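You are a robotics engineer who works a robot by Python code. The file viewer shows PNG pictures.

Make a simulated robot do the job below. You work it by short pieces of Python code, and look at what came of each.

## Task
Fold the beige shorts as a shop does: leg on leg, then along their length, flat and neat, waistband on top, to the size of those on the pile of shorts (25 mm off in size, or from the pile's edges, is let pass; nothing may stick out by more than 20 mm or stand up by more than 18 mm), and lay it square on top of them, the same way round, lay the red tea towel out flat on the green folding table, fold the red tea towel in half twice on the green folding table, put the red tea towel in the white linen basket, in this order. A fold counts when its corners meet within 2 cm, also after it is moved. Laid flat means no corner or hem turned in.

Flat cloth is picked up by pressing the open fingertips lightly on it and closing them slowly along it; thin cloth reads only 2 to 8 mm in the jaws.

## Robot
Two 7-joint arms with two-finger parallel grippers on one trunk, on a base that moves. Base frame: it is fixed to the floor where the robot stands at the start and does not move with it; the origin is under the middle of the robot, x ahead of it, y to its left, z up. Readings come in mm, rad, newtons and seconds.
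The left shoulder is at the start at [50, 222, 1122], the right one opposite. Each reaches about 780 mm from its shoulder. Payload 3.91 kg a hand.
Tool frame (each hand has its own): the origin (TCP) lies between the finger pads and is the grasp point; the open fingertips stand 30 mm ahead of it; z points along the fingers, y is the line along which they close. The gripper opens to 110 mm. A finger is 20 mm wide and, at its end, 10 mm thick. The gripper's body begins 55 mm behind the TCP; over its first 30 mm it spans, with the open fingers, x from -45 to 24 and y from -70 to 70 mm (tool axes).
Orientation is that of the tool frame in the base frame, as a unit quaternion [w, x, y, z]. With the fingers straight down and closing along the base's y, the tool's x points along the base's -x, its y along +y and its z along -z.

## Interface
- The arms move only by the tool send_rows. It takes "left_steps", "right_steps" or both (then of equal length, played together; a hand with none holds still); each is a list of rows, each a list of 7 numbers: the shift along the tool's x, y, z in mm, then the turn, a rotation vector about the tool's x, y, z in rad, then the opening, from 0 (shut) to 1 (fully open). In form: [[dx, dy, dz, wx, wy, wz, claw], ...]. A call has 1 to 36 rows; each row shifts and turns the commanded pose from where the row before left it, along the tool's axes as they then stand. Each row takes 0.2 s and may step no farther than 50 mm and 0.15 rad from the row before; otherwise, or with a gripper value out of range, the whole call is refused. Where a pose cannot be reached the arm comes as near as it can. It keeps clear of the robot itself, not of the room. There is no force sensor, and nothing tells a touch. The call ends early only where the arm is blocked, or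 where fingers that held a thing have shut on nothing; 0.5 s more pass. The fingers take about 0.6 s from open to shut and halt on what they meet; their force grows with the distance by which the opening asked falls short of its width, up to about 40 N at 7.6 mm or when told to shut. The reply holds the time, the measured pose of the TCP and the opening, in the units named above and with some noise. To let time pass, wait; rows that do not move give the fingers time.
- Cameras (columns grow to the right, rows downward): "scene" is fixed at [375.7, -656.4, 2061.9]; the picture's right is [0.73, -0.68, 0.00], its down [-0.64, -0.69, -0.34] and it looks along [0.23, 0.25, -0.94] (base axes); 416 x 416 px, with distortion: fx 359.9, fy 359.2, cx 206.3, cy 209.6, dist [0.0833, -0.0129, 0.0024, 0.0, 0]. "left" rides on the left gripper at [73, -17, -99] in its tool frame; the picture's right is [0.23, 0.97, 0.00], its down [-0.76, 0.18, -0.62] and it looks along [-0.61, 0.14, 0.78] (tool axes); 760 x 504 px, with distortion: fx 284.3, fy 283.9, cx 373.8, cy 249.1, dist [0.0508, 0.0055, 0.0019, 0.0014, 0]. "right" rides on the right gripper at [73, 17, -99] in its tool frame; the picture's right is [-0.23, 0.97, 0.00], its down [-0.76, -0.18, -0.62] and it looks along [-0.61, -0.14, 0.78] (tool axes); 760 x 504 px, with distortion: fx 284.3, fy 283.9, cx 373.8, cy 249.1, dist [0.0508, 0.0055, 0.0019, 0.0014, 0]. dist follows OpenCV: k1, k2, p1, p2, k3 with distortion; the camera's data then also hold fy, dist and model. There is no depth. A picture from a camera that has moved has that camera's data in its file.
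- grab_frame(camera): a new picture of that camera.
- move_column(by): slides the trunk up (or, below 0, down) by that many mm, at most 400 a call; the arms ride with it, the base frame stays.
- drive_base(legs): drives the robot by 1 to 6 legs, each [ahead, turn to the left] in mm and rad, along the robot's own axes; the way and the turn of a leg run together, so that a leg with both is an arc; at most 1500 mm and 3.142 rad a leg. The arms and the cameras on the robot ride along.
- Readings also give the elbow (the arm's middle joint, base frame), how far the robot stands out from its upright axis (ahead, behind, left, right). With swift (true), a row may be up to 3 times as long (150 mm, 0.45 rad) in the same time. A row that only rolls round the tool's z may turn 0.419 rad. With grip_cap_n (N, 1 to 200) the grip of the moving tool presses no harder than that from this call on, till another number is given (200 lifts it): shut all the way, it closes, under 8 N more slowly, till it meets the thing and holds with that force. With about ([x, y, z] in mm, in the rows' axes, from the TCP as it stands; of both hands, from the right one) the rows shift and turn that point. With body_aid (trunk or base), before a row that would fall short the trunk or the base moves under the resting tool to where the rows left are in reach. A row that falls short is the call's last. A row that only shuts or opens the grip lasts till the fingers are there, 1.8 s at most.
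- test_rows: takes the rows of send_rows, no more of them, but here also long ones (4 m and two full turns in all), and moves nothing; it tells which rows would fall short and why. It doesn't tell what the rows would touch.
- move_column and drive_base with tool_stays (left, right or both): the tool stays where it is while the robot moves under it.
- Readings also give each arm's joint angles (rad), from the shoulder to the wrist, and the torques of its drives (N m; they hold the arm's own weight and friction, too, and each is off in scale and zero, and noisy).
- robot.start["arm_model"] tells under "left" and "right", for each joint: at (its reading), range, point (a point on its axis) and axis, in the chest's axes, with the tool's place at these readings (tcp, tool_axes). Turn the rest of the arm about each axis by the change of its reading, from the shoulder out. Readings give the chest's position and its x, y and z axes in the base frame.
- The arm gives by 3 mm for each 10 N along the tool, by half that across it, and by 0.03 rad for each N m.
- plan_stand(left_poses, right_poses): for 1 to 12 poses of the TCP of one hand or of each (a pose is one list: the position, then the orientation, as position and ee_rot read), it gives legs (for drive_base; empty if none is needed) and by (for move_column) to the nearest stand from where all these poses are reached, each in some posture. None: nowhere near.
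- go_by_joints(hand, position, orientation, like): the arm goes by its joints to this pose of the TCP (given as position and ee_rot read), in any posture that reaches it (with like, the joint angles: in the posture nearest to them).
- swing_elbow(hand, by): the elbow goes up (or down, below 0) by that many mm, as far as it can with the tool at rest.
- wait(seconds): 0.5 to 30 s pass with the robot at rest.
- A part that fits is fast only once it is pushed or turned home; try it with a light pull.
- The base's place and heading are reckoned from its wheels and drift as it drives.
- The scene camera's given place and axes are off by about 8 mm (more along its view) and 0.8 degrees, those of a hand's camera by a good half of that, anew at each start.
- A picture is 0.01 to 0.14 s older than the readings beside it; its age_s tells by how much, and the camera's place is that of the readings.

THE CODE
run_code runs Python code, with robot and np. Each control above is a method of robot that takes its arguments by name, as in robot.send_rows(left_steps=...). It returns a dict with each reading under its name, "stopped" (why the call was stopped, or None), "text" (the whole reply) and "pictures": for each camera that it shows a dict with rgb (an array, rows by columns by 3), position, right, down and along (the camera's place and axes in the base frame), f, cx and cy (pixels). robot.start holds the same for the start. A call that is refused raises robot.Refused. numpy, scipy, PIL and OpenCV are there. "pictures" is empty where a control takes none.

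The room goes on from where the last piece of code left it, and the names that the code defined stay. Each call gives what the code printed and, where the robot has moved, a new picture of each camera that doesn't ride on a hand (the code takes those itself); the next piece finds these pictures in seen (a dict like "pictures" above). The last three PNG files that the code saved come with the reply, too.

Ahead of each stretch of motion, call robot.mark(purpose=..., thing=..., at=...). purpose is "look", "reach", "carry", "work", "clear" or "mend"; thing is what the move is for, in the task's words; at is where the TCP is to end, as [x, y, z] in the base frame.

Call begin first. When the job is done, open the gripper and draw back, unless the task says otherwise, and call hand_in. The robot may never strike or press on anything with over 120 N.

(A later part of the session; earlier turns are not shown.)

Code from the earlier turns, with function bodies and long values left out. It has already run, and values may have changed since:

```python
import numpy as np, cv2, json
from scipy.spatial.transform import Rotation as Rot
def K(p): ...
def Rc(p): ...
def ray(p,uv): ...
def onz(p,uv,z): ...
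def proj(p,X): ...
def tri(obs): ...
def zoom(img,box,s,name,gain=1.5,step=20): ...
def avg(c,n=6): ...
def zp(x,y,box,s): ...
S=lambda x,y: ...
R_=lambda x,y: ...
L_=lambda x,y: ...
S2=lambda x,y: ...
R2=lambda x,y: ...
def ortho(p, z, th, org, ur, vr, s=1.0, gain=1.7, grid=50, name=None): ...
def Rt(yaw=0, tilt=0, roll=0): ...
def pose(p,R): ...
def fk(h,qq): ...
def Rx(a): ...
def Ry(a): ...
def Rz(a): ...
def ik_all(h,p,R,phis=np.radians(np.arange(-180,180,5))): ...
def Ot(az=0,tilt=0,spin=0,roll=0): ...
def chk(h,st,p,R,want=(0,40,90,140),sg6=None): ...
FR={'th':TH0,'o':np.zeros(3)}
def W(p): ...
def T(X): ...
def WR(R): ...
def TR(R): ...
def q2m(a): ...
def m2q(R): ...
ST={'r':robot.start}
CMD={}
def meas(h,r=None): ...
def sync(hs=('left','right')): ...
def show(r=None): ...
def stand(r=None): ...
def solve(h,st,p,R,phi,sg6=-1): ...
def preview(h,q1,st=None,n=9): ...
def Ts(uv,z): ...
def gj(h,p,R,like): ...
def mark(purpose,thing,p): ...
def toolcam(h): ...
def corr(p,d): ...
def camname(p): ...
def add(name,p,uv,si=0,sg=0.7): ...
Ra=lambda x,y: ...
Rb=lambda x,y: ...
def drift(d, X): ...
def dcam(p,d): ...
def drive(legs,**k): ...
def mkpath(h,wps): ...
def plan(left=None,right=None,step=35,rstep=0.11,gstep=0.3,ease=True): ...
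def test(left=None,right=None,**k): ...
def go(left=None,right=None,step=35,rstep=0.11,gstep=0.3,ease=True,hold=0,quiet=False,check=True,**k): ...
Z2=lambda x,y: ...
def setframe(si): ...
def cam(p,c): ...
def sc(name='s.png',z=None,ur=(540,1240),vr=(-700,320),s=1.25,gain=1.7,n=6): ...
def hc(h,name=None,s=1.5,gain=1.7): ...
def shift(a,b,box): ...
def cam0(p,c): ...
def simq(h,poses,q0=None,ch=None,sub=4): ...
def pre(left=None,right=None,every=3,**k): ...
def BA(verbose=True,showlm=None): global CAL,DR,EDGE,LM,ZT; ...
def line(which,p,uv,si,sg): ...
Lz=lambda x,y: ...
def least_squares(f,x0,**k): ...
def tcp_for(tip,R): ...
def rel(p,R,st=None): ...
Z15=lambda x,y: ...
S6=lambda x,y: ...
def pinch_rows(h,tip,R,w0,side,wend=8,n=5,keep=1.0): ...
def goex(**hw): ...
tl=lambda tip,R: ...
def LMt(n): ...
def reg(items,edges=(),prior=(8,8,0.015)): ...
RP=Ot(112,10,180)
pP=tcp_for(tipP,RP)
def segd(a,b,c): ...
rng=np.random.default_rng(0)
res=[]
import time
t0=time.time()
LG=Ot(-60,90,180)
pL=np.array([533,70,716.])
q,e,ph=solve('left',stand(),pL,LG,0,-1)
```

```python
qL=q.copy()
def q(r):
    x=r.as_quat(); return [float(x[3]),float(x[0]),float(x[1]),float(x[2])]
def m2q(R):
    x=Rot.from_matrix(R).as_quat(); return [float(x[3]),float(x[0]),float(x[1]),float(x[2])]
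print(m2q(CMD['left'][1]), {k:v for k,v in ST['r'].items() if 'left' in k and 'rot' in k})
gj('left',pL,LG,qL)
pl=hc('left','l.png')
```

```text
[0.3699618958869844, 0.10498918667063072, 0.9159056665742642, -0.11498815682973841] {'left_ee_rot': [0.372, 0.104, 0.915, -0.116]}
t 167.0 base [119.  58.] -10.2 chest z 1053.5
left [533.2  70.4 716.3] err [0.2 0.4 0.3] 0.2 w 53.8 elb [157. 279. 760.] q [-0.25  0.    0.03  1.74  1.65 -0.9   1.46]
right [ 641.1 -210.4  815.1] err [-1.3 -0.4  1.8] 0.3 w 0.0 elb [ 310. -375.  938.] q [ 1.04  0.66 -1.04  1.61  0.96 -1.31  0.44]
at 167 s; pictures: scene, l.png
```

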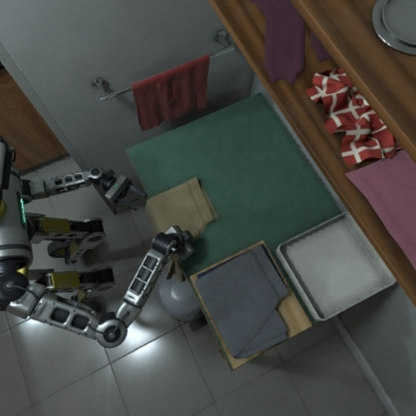

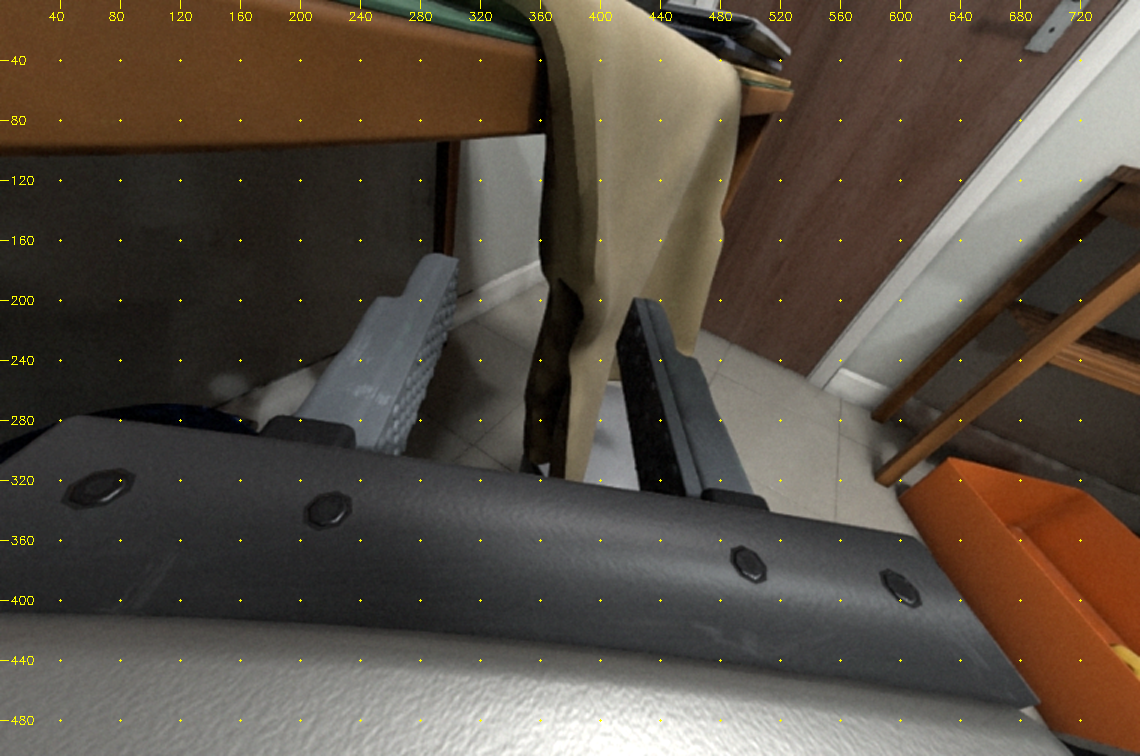

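```python
def onv(p,uv,v):
    r=ray(p,uv); return p['position']+r*(v-p['position'][1])/r[1]
def onu(p,uv,u):
    r=ray(p,uv); return p['position']+r*(u-p['position'][0])/r[0]
print(pl['position'])
for nm,uv in [('edge top',(358,30)),('edge bot',(363,89)),('in',(360,160)),('crotch',(372,185)),('mid',(382,130)),('out',(398,130)),('out2',(398,180)),('leg lo',(350,300)),('leg top',(378,310))]:
    print(nm,[onv(pl,uv,v).round().tolist() for v in (18,8,-5)])
for uv in [(300,21),(200,0),(300,92),(100,101)]: print(uv,onu(pl,uv,584.5).round(1))
for nm,uv in [('flare',(491,55)),('notch',(481,150)),('low',(466,215))]:
    print(nm,[onv(pl,uv,v).round().tolist() for v in (-150,-200,-250,-280)])
plA=pl; zoom(pl,(300,0,540,330),3.3,'l.png',2.4,20)
ps=sc('s.png',z=720,ur=(420,820),vr=(-380,180),s=2,gain=1.8,n=8)
```

```text
[496.171 152.015 784.709]
edge top [[580.0, 18.0, 777.0], [587.0, 8.0, 776.0], [595.0, -5.0, 776.0]]
edge bot [[573.0, 18.0, 757.0], [579.0, 8.0, 754.0], [586.0, -5.0, 752.0]]
in [[567.0, 18.0, 724.0], [572.0, 8.0, 719.0], [579.0, -5.0, 713.0]]
crotch [[556.0, 18.0, 713.0], [561.0, 8.0, 708.0], [567.0, -5.0, 701.0]]
mid [[558.0, 18.0, 743.0], [563.0, 8.0, 740.0], [569.0, -5.0, 736.0]]
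out [[550.0, 18.0, 746.0], [554.0, 8.0, 743.0], [559.0, -5.0, 739.0]]
out2 [[543.0, 18.0, 722.0], [546.0, 8.0, 718.0], [551.0, -5.0, 712.0]]
leg lo [[551.0, 18.0, 617.0], [555.0, 8.0, 605.0], [561.0, -5.0, 589.0]]
leg top [[528.0, 18.0, 625.0], [530.0, 8.0, 613.0], [534.0, -5.0, 597.0]]
(300, 21) [584.5  50.  775.7]
(200, 0) [584.5  87.4 775.7]
(300, 92) [584.5  48.4 753.2]
(100, 101) [584.5 115.7 753.6]
flare [[555.0, -150.0, 778.0], [565.0, -200.0, 777.0], [574.0, -250.0, 776.0], [580.0, -280.0, 775.0]]
notch [[528.0, -150.0, 708.0], [534.0, -200.0, 696.0], [539.0, -250.0, 683.0], [542.0, -280.0, 675.0]]
low [[513.0, -150.0, 641.0], [515.0, -200.0, 617.0], [518.0, -250.0, 593.0], [520.0, -280.0, 578.0]]
at 167 s; pictures: l.png, s.png
```

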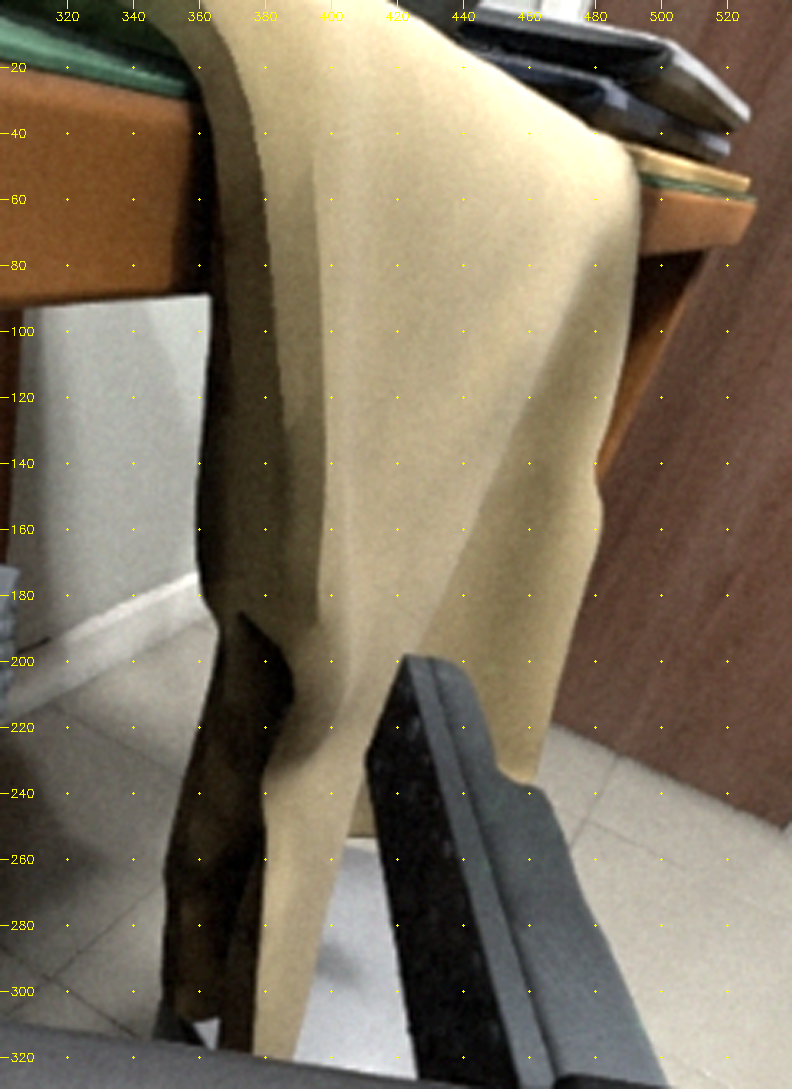

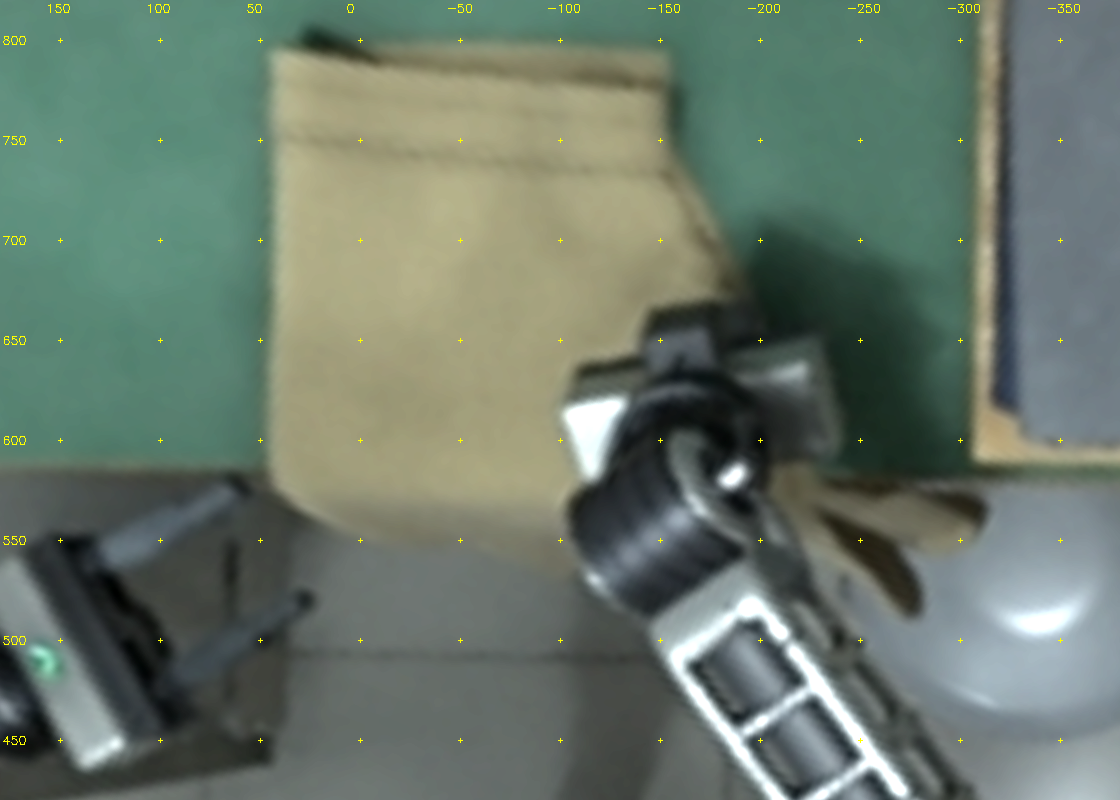

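```python
ps=sc('s.png',z=790,ur=(380,660),vr=(-60,260),s=3.2,gain=2.2,n=12)
for az in (-70,-80):
    R_=Ot(az,90,180); print(az, np.array([556,10,720])+R_@np.array([73,-17,-99]))
print(T(CMD['left'][0])+LG@np.array([73,-17,-99]))
```

```text
-70 [538.115 108.844 793.   ]
-80 [555.551 110.448 793.   ]
[498.222 164.237 789.   ]
at 167 s; pictures: s.png
```

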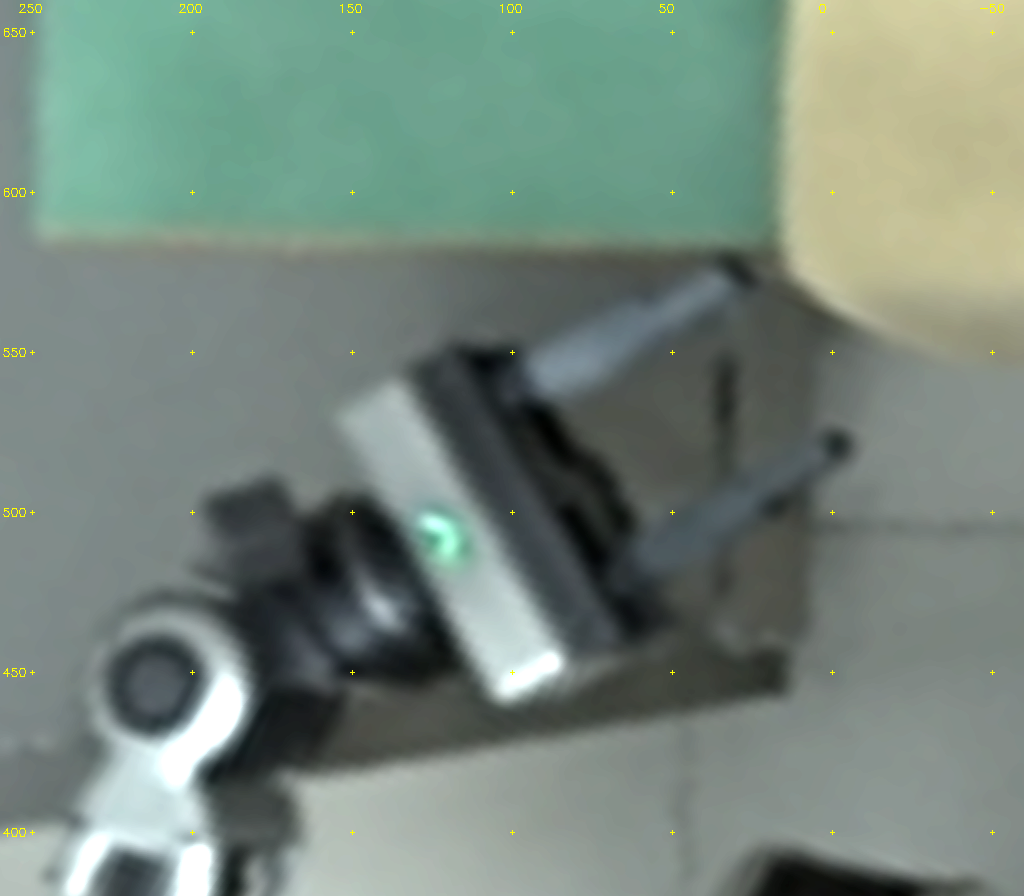

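```python
LG=Ot(-75,90,180)
L=[((544,48,718),LG,0.6),((556,4,718),LG,0.6),((557,4,718),LG,0.0)]
Rr=[((640,-203,848),Ot(-35,12,0),0.25),(pP+[0,0,30],RP,0.47),(pP+[0,0,22],RP,0.47)]
pre(L,Rr,every=4,rstep=0.14,gstep=0.15)
```

```text
l 0 tcp [534.  69. 716.] wr [443. 236. 716.] elb [161. 282. 760.] [-0.24  0.01  0.03  1.73  1.65 -0.91  1.47] 0
l 4 tcp [541.  56. 718.] wr [481. 236. 718.] elb [200. 293. 756.] [-0.12  0.08 -0.02  1.62  1.68 -1.04  1.5 ] 0
l 8 tcp [551.  22. 718.] wr [502. 205. 718.] elb [225. 279. 756.] [-0.02  0.05 -0.08  1.54  1.65 -1.05  1.5 ] 0
l 12 tcp [556.   4. 718.] wr [507. 187. 718.] elb [232. 268. 756.] [ 0.01  0.02 -0.1   1.5   1.63 -1.02  1.5 ] 0
l 15 tcp [557.   4. 718.] wr [508. 187. 718.] elb [233. 268. 756.] [ 0.01  0.02 -0.1   1.5   1.63 -1.02  1.5 ] 0
r 0 tcp [ 642. -210.  818.] wr [ 558. -220.  988.] elb [ 316. -370.  939.] [ 1.05  0.64 -1.04  1.6   0.94 -1.36  0.52] 0
r 4 tcp [ 641. -206.  845.] wr [ 592. -188. 1028.] elb [ 355. -336.  955.] [ 1.16  0.48 -1.02  1.45  0.92 -1.7   1.  ] 0
r 8 tcp [ 643. -191.  847.] wr [ 637. -193. 1037.] elb [ 380. -299.  960.] [ 1.2   0.33 -0.92  1.17  1.01 -1.85  1.36] 0
r 12 tcp [ 646. -182.  844.] wr [ 659. -213. 1031.] elb [ 388. -283.  960.] [ 1.2   0.27 -0.82  1.01  1.08 -1.87  1.55] 0
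r 15 tcp [ 646. -182.  838.] wr [ 659. -213. 1025.] elb [ 387. -283.  958.] [ 1.19  0.27 -0.83  1.    1.08 -1.86  1.55] 0
16 rows: every row is in reach
at 167 s; pictures: scene
```

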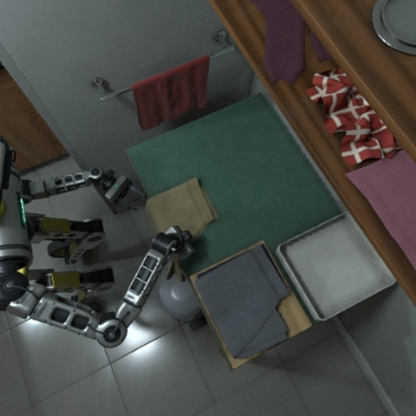

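```python
mark('reach','beige shorts',(557,4,718))
go(L,Rr,rstep=0.14,gstep=0.15,hold=2)
pl=hc('left','l.png'); pr=hc('right','r.png')
ps=sc('s.png',z=ZT+6,ur=(440,840),vr=(-380,120),s=2.2,gain=1.8,n=10)
```

```text
18 rows
t 170.7 base [119.  58.] -10.2 chest z 1053.4
left [557.1   3.8 718.4] err [ 0.1 -0.2  0.4] 0.1 w 5.7 elb [233. 269. 756.] q [ 0.01  0.02 -0.11  1.5   1.63 -1.02  1.5 ]
right [ 646.2 -182.6  836.6] err [-0.2 -0.4 -1.1] 0.1 w 50.0 elb [ 387. -282.  956.] q [ 1.18  0.26 -0.82  1.    1.06 -1.86  1.54]
at 171 s; pictures: scene, l.png, r.png, s.png
```

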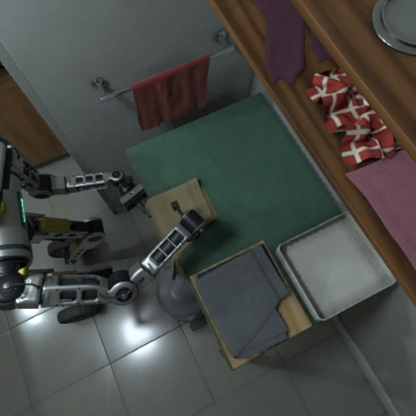

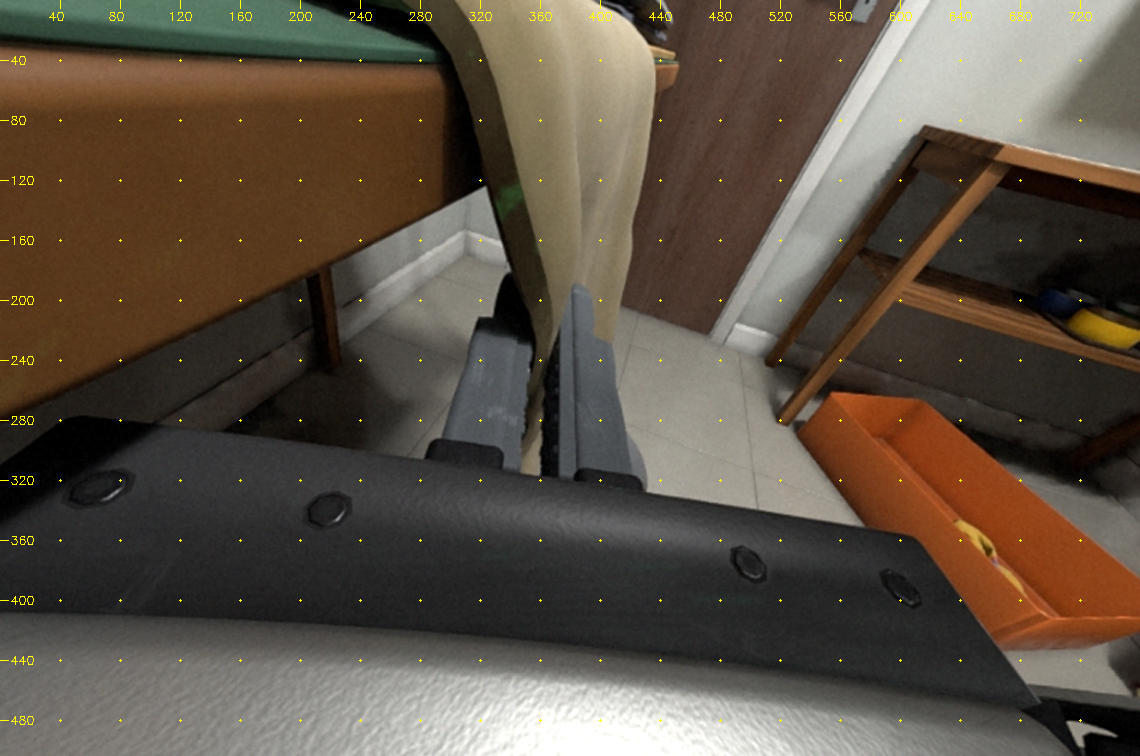

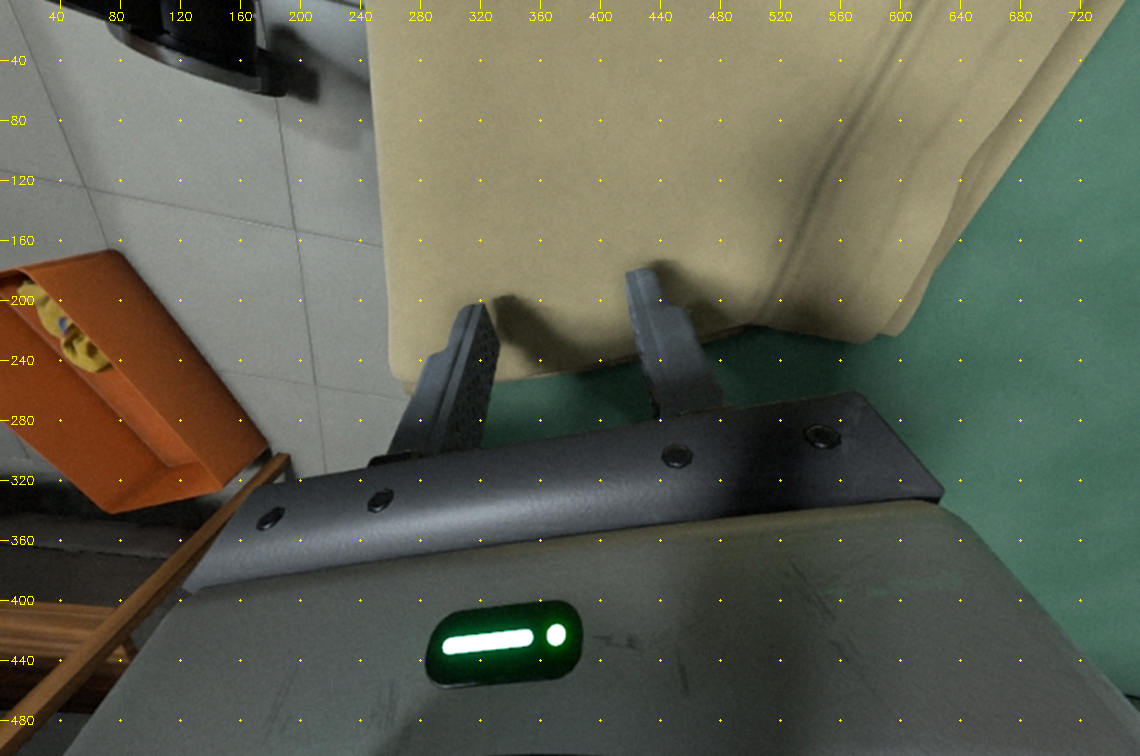

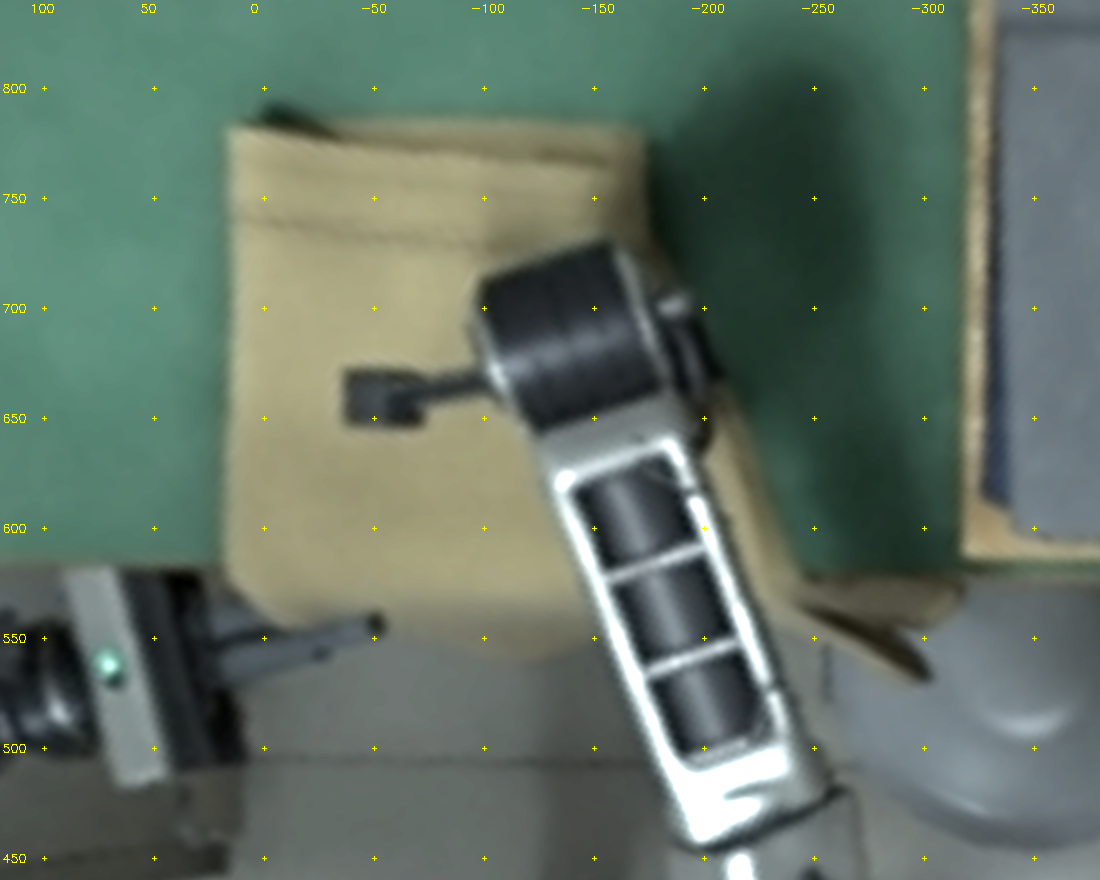

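```python
pr=cam(avg('right',4),'right'); zoom(pr,(250,130,680,290),2.8,'r.png',1.7,20)
def scuv(p,u,v,z): return proj(p,np.array([u,v,z],float))
for nm,uv,s_ in [('top',(575,229),(766,-172)),('low',(598,223),(782,-173))]:
    print(nm,tri([(pr,uv),(ps,scuv(ps,*s_,ZT+6))]), [onz(pr,uv,z).round().tolist() for z in (781,786,792)])
for uv in [(500,217),(400,243),(340,253),(265,250)]: print(uv,[onz(pr,uv,z).round().tolist() for z in (781,786,792,798)])
ortho(pr,786,0,(0,0),(540,820),(-270,-60),3.5,1.7,25,'o.png')
```

```text
Traceback (most recent call last):
  File "code82", line 4, in <module>
    print(nm,tri([(pr,uv),(ps,scuv(ps,*s_,ZT+6))]), [onz(pr,uv,z).round().tolist() for z in (781,786,792)])
             ~~~^^^^^^^^^^^^^^^^^^^^^^^^^^^^^^^^^^
  File "code2", line 24, in tri
    d=ray(p,uv);M=np.eye(3)-np.outer(d,d);A+=M;b+=M@p['position']
  File "code2", line 10, in ray
    n=cv2.undistortPoints(np.array([[uv]],float),K(p),np.array(p['dist'],float))[0,0]
      ~~~~~~~~~~~~~~~~~~~^^^^^^^^^^^^^^^^^^^^^^^^^^^^^^^^^^^^^^^^^^^^^^^^^^^^^^^
cv2.error: OpenCV(4.12.0) /io/opencv/modules/core/src/matrix_transform.cpp:181: error: (-215:Assertion failed) _src.dims() <= 2 && esz <= 32 in function 'transpose'
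at 171 s; pictures: r.png
```

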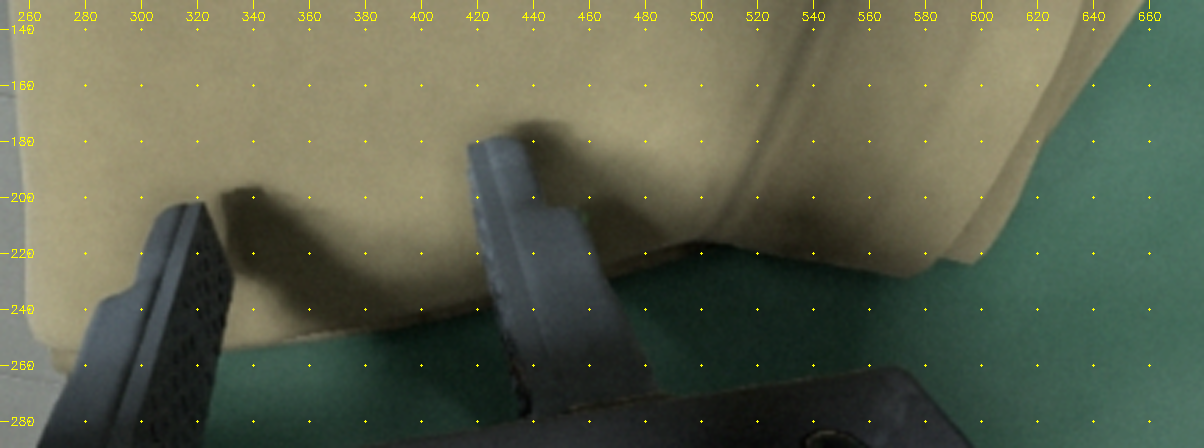

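```python
def scuv(p,u,v,z): return np.array(proj(p,np.array([u,v,z],float))).ravel()[:2]
for nm,uv,s_ in [('top',(576,229),(766,-172)),('low',(598,223),(782,-173))]:
    print(nm,tri([(pr,uv),(ps,scuv(ps,*s_,ZT+6))]), [onz(pr,uv,z).round().tolist() for z in (781,786,792)])
for uv in [(500,215),(400,243),(340,253),(265,251),(272,262)]: print(uv,[onz(pr,uv,z).round().tolist() for z in (781,786,792,798)])
ortho(pr,786,0,(0,0),(540,820),(-270,-60),3.5,1.7,25,'o.png')
```

```text
top (array([ 763.996, -175.064,  794.784]), [0.2, 0.2]) [[774.0, -180.0, 781.0], [770.0, -178.0, 786.0], [766.0, -176.0, 792.0]]
low (array([ 782.08 , -172.898,  784.126]), [0.1, 0.1]) [[785.0, -174.0, 781.0], [781.0, -172.0, 786.0], [776.0, -171.0, 792.0]]
(500, 215) [[725.0, -178.0, 781.0], [723.0, -177.0, 786.0], [720.0, -175.0, 792.0], [717.0, -173.0, 798.0]]
(400, 243) [[667.0, -209.0, 781.0], [667.0, -207.0, 786.0], [666.0, -204.0, 792.0], [665.0, -201.0, 798.0]]
(340, 253) [[627.0, -224.0, 781.0], [628.0, -221.0, 786.0], [628.0, -218.0, 792.0], [629.0, -214.0, 798.0]]
(265, 251) [[575.0, -232.0, 781.0], [577.0, -229.0, 786.0], [579.0, -225.0, 792.0], [581.0, -221.0, 798.0]]
(272, 262) [[579.0, -240.0, 781.0], [581.0, -237.0, 786.0], [583.0, -233.0, 792.0], [586.0, -229.0, 798.0]]
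at 171 s; pictures: o.png
```

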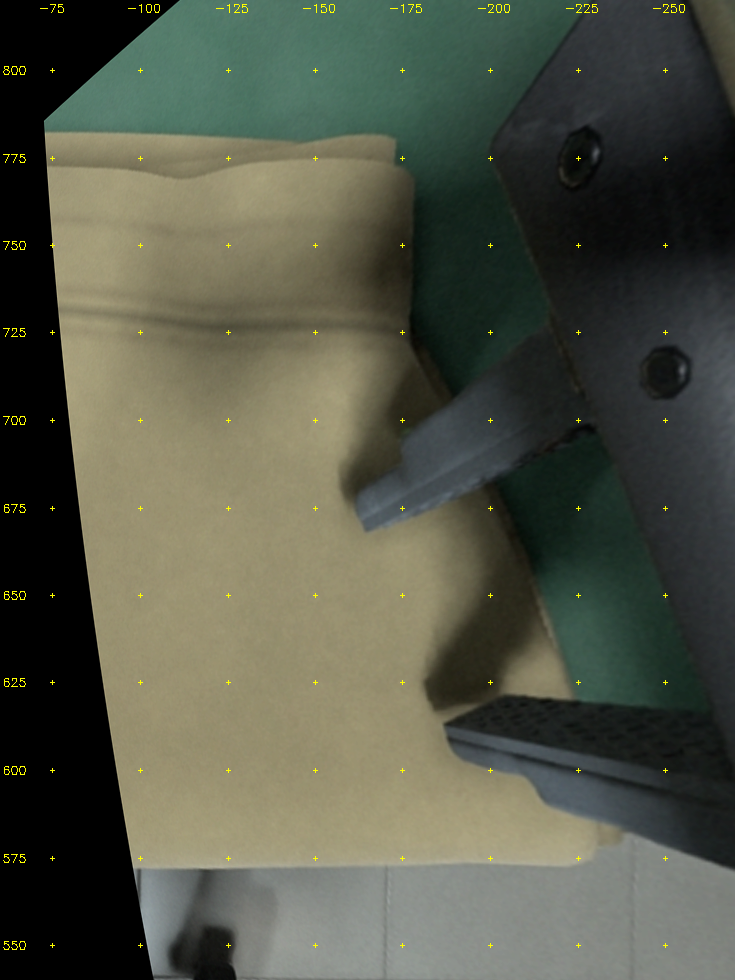

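```python
RP2=Ot(45,25,180); print(RP2.round(2))
tipP=np.array([738,-148,784.5]); pP2=tcp_for(tipP,RP2); print(pP2)
pre(None,[(pP2+[-12,-4,24],RP2,0.42),(pP2,RP2,0.42)],every=3,rstep=0.14)
```

```text
[[ 0.64  0.71  0.3 ]
 [ 0.64 -0.71  0.3 ]
 [ 0.42 -0.   -0.91]]
[ 735.123 -150.877  815.704]
r 0 tcp [ 648. -181.  838.] wr [ 658. -216. 1025.] elb [ 386. -283.  954.] [ 1.17  0.27 -0.8   1.01  1.07 -1.85  1.61] 0
r 3 tcp [ 666. -175.  839.] wr [ 656. -226. 1022.] elb [ 383. -281.  945.] [ 1.14  0.26 -0.71  1.02  1.04 -1.76  1.95] 0
r 6 tcp [ 694. -165.  840.] wr [ 660. -223. 1017.] elb [ 385. -271.  940.] [ 1.12  0.22 -0.65  0.99  0.97 -1.64  2.29] 0
r 9 tcp [ 728. -153.  832.] wr [ 672. -210. 1004.] elb [ 393. -251.  941.] [ 1.13  0.15 -0.62  0.89  0.88 -1.48  2.57] 0
r 10 tcp [ 735. -151.  816.] wr [ 678. -208.  988.] elb [ 396. -243.  942.] [ 1.13  0.12 -0.62  0.81  0.87 -1.43  2.53] 0
11 rows: every row is in reach
at 171 s; pictures: scene
```

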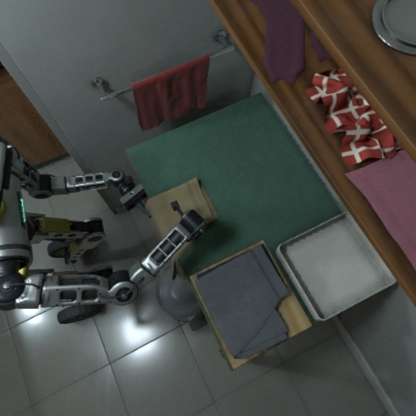

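```python
tipP=np.array([736,-147,784.5]); pP2=tcp_for(tipP,RP2)
mark('reach','beige shorts',pP2)
go(None,[(pP2+[-8,-3,24],RP2,0.42),(pP2,RP2,0.42)],rstep=0.14,quiet=True)
show()
goex(right=pinch_rows('right',tipP,RP2,46,-1,wend=6,n=5)+[(pP2-RP2[:,1]*20,RP2,0.0)])
pr=hc('right','r.png')
ps=sc('s.png',z=ZT+6,ur=(440,840),vr=(-380,120),s=2.2,gain=1.8,n=8)
```

```text
t 173.9 base [119.  58.] -10.3 chest z 1053.7
left [556.6   3.8 718.7] err [-0.4 -0.2  0.7] 0.1 w 5.7 elb [233. 269. 756.] q [ 0.01  0.02 -0.1   1.5   1.63 -1.02  1.5 ]
right [ 732.8 -150.5  817.1] err [-0.3 -0.7  1.4] 0.2 w 46.9 elb [ 394. -246.  940.] q [ 1.12  0.13 -0.63  0.83  0.88 -1.43  2.55]
t 175.5 base [119.  58.] -10.2 chest z 1053.6
left [556.7   3.9 718.6] err [-0.3 -0.1  0.6] 0.1 w 5.7 elb [233. 269. 756.] q [ 0.01  0.02 -0.1   1.5   1.63 -1.02  1.5 ]
right [ 719.9 -136.3  817. ] err [ 1.  -0.6  1.3] 0.5 w 3.9 elb [ 387. -249.  926.] q [ 1.07  0.14 -0.64  0.96  0.86 -1.47  2.62]
at 176 s; pictures: scene, r.png, s.png
```

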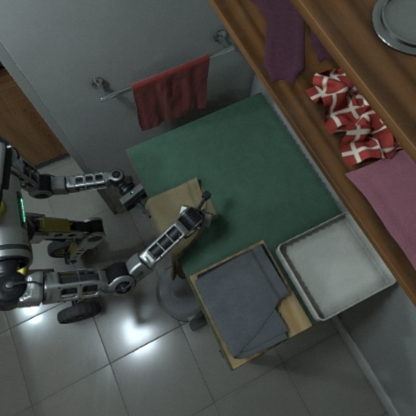

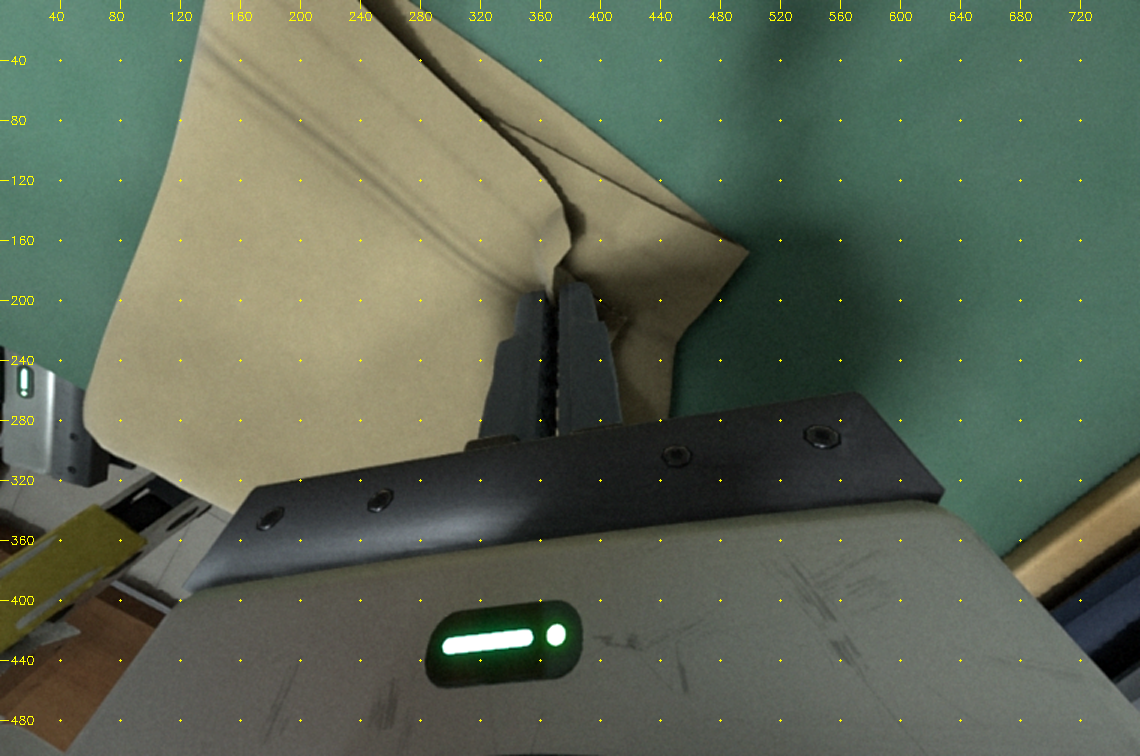

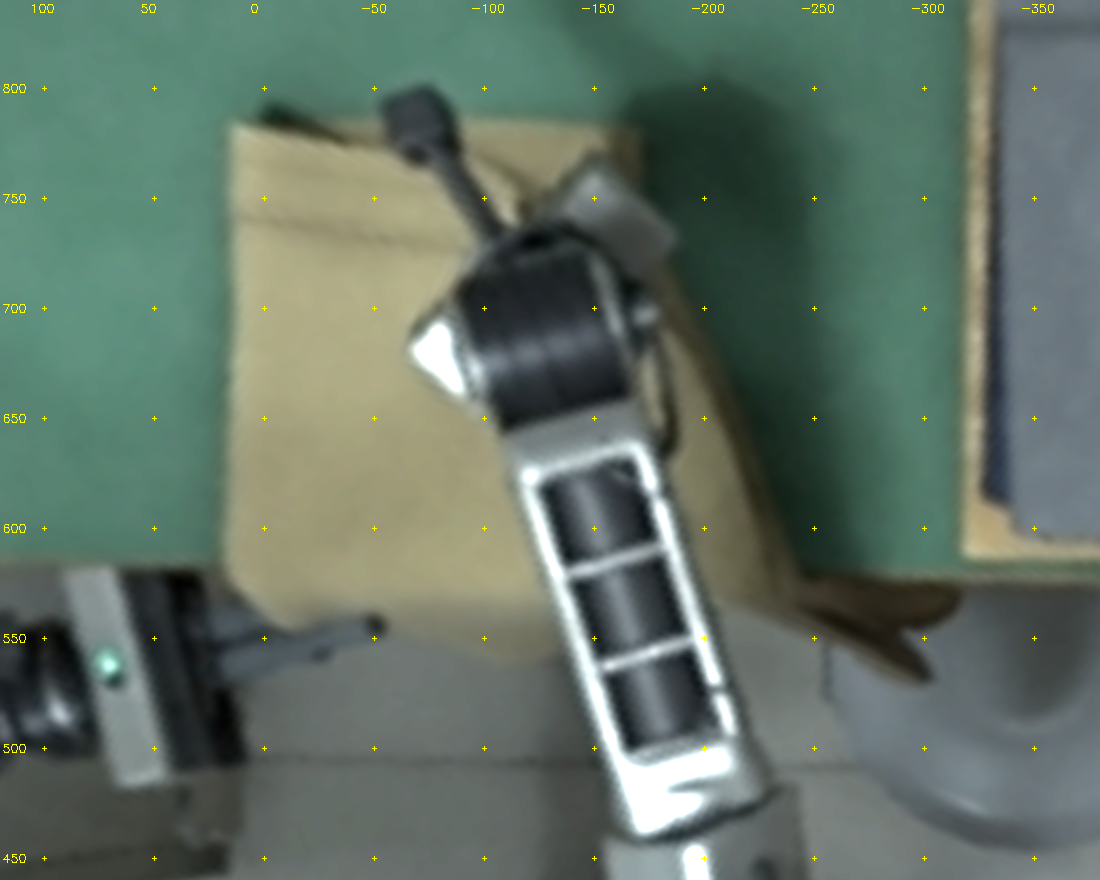

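```python
sh=np.array([10.5,-1,0]); c0=pP2-RP2[:,1]*20
mark('work','beige shorts',c0+sh)
wps=[(c0+[1,0,2.5],RP2,0.0),(c0+sh*0.55+[0,0,3],RP2,0.0),(c0+sh+[0,0,2.5],RP2,0.0),(c0+sh+[0,0,0.3],RP2,0.0)]
for w in (14,26,38,50,54): wps.append((c0+sh+[0,0,0.3]+RP2[:,1]*(w-6)/2,RP2,w/110))
pe=wps[-1][0]
wps+=[(pe,RP2,54/110),(pe+[0,0,10],RP2,54/110),(pe+[-8,-8,30],RP2,54/110)]
goex(right=wps)
pr=hc('right','r.png')
ps=sc('s.png',z=ZT+6,ur=(440,840),vr=(-380,120),s=2.2,gain=1.8,n=8)
```

```text
t 178.7 base [119.  58.] -10.2 chest z 1053.4
left [557.1   3.8 718.5] err [ 0.1 -0.2  0.5] 0.1 w 5.7 elb [233. 269. 756.] q [ 0.01  0.02 -0.11  1.5   1.63 -1.02  1.5 ]
right [ 738.4 -162.7  845.4] err [-0.1 -0.9 -0.6] 0.2 w 53.5 elb [ 400. -251.  959.] q [ 1.19  0.14 -0.64  0.8   0.92 -1.47  2.53]
at 179 s; pictures: scene, r.png, s.png
```

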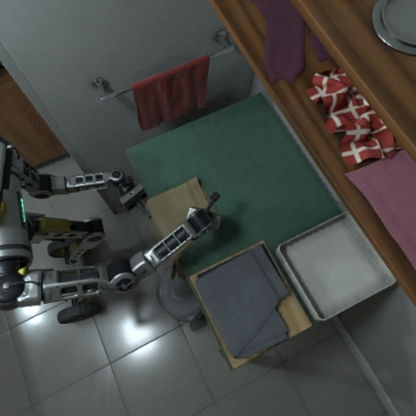

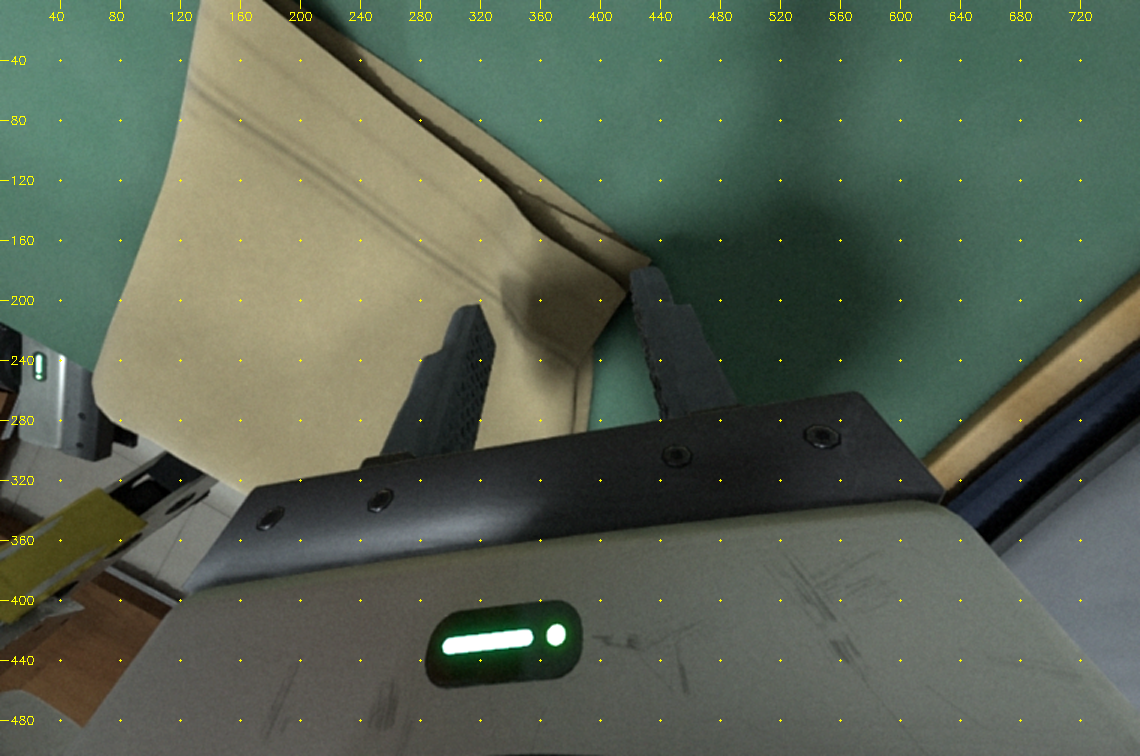

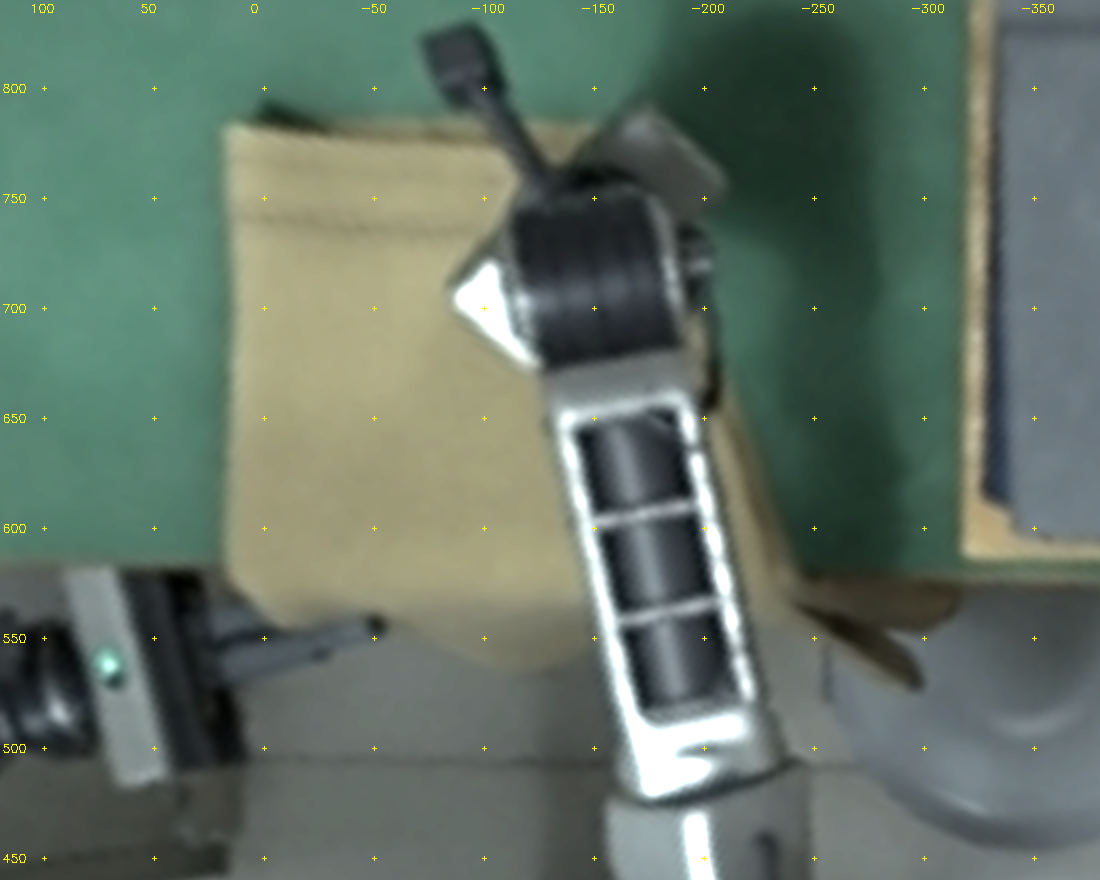

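```python
prB=cam(avg('right',4),'right')
for nm,uv in [('top',(418,194)),('low',(436,174)),('topband',(386,242)),('lowband',(396,232))]:
    print(nm,[onz(prB,uv,z).round().tolist() for z in (782,786,790,795)])
ortho(prB,788,0,(0,0),(640,820),(-230,40),3.5,1.7,25,'o.png')
```

```text
top [[767.0, -173.0, 782.0], [767.0, -172.0, 786.0], [767.0, -172.0, 790.0], [767.0, -172.0, 795.0]]
low [[783.0, -175.0, 782.0], [783.0, -174.0, 786.0], [783.0, -174.0, 790.0], [782.0, -174.0, 795.0]]
topband [[728.0, -173.0, 782.0], [729.0, -173.0, 786.0], [730.0, -172.0, 790.0], [731.0, -172.0, 795.0]]
lowband [[738.0, -175.0, 782.0], [738.0, -174.0, 786.0], [739.0, -174.0, 790.0], [740.0, -174.0, 795.0]]
at 179 s; pictures: o.png
```

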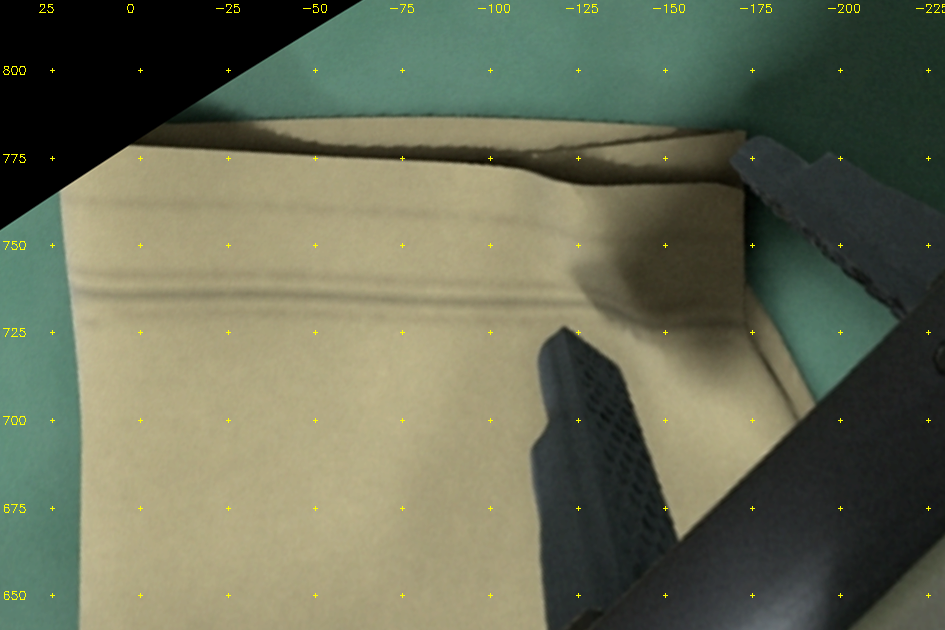

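```python
RGs=Ot(70,90,180)
Rr=[((625,-245,862),Ot(55,48,180),0.55),((528,-322,800),Ot(66,76,180),0.62),((530,-330,722),RGs,0.65)]
pre(None,Rr,every=3,rstep=0.13,step=42)
```

```text
r 0 tcp [ 719. -176.  852.] wr [ 657. -242. 1019.] elb [ 382. -277.  938.] [ 1.11  0.24 -0.6   0.99  0.97 -1.5   2.54] 0
r 3 tcp [ 626. -244.  862.] wr [ 546. -359.  990.] elb [ 282. -351.  873.] [ 0.72  0.55 -0.28  1.47  1.32 -1.49  2.34] 0
r 6 tcp [ 542. -306.  829.] wr [ 462. -462.  902.] elb [ 199. -363.  838.] [ 0.37  0.64  0.06  1.43  1.74 -1.54  1.9 ] 0
r 9 tcp [ 530. -329.  742.] wr [ 462. -506.  752.] elb [ 241. -341.  837.] [ 0.5   0.52  0.06  0.73  1.89 -1.8   1.32] 0
r 10 tcp [ 530. -330.  722.] wr [ 465. -509.  722.] elb [ 272. -340.  855.] [ 0.64  0.5   0.01  0.41  1.85 -1.88  1.13] 0
11 rows: every row is in reach
at 179 s; pictures: scene
```

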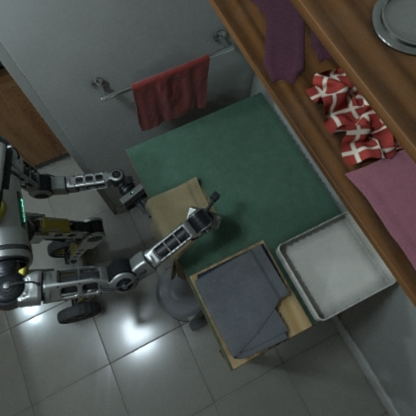

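```python
Rr=[((625,-245,864),Ot(55,48,180),0.55),((530,-320,802),Ot(64,76,180),0.62),((528,-328,722),Ot(66,90,180),0.65)]
mark('reach','beige shorts',(558,-255,720))
go(None,Rr,rstep=0.12,step=40)
pr=hc('right','r.png')
ps=sc('s.png',z=ZT+6,ur=(440,840),vr=(-400,120),s=2.1,gain=1.8,n=8)
```

```text
STOPPED stopped in row 11 (right hand): the arm was blocked; the commanded pose is now the measured one
t 181.7 base [119.  58.] -10.3 chest z 1052.7
left [556.3   4.2 718.8] err [-0.7  0.2  0.8] 0.1 w 5.7 elb [233. 269. 755.] q [ 0.01  0.02 -0.11  1.51  1.63 -1.02  1.5 ]
right [ 528.8 -327.4  783.3] err [ 0.8  0.6 61.3] 8.3 w 69.2 elb [ 226. -334.  824.] q [ 0.43  0.49  0.17  0.9   1.96 -1.78  1.33]
clock: 181.7
left_position: [534.2, -155.2, 718.8]
left_ee_rot: [0.507, 0.493, -0.506, 0.494]
left_grip_width: 5.7
left_joint angles: [0.007, 0.023, -0.106, 1.506, 1.634, -1.021, 1.501]
left_joint torques: [6.01, -1.59, -0.12, 8.39, 0.86, 0.01, -0.18]
left_elbow: [299.0, 190.0, 755.0]
right_position: [413.9, -465.5, 783.3]
right_ee_rot: [-0.264, 0.601, 0.333, 0.677]
right_grip_width: 69.2
right_joint angles: [0.429, 0.492, 0.173, 0.902, 1.965, -1.784, 1.328]
right_joint torques: [9.78, 5.64, 1.46, 4.04, -0.95, 2.35, 0.44]
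right_elbow: [122.0, -386.0, 824.0]
right joints allow a turn about the tool's z of: [1.745, -4.363]
trunk travel left (down, up): [-297.0, 185.0]
robot x, y, heading: [130.1, 20.3, -0.467]
stands out: [520.0, 290.0, 290.0, 530.0]
chest position: [131.1, 21.4, 1052.7]
chest axes: [[0.8905, -0.4549, 0.0016], [0.4549, 0.8905, -0.0008], [-0.0011, 0.0014, 1.0]]
stopped in row 11 (right hand): the arm was blocked; the commanded pose is now the measured one
Traceback (most recent call last):
  File "code89", line 3, in <module>
    go(None,Rr,rstep=0.12,step=40)
    ~~^^^^^^^^^^^^^^^^^^^^^^^^^^^^
  File "code18", line 48, in go
    show(r); print(r['text']); sync(list(out)); raise RuntimeError('stopped')
                                                ^^^^^^^^^^^^^^^^^^^^^^^^^^^^^
RuntimeError: stopped
at 182 s; pictures: scene
```

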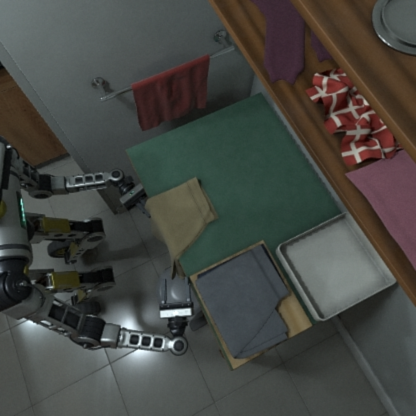

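```python
pr=hc('right','r.png')
ps=sc('s.png',z=ZT+6,ur=(440,920),vr=(-700,60),s=1.5,gain=1.8,n=10)
p_,R_=T(CMD['right'][0]),Rz(-FR['th'])@CMD['right'][1]; print(p_,R_.round(2))
for y in (-45,45): print((p_+R_@np.array([-10,y,30])).round())
print([ (k,np.round(LMt(k))) for k in ['boardNL','boardFL','boardFR','boardNR']])
```

```text
[ 528.847 -327.432  783.3  ] [[-0.14  0.91  0.39]
 [ 0.   -0.4   0.92]
 [ 0.99  0.13  0.06]]
[ 501. -282.  769.]
[ 583. -318.  781.]
[('boardNL', array([ 587., -318.,  782.])), ('boardFL', array([ 883., -323.,  788.])), ('boardFR', array([ 879., -649.,  786.])), ('boardNR', array([ 580., -644.,  788.]))]
at 183 s; pictures: r.png, s.png
```

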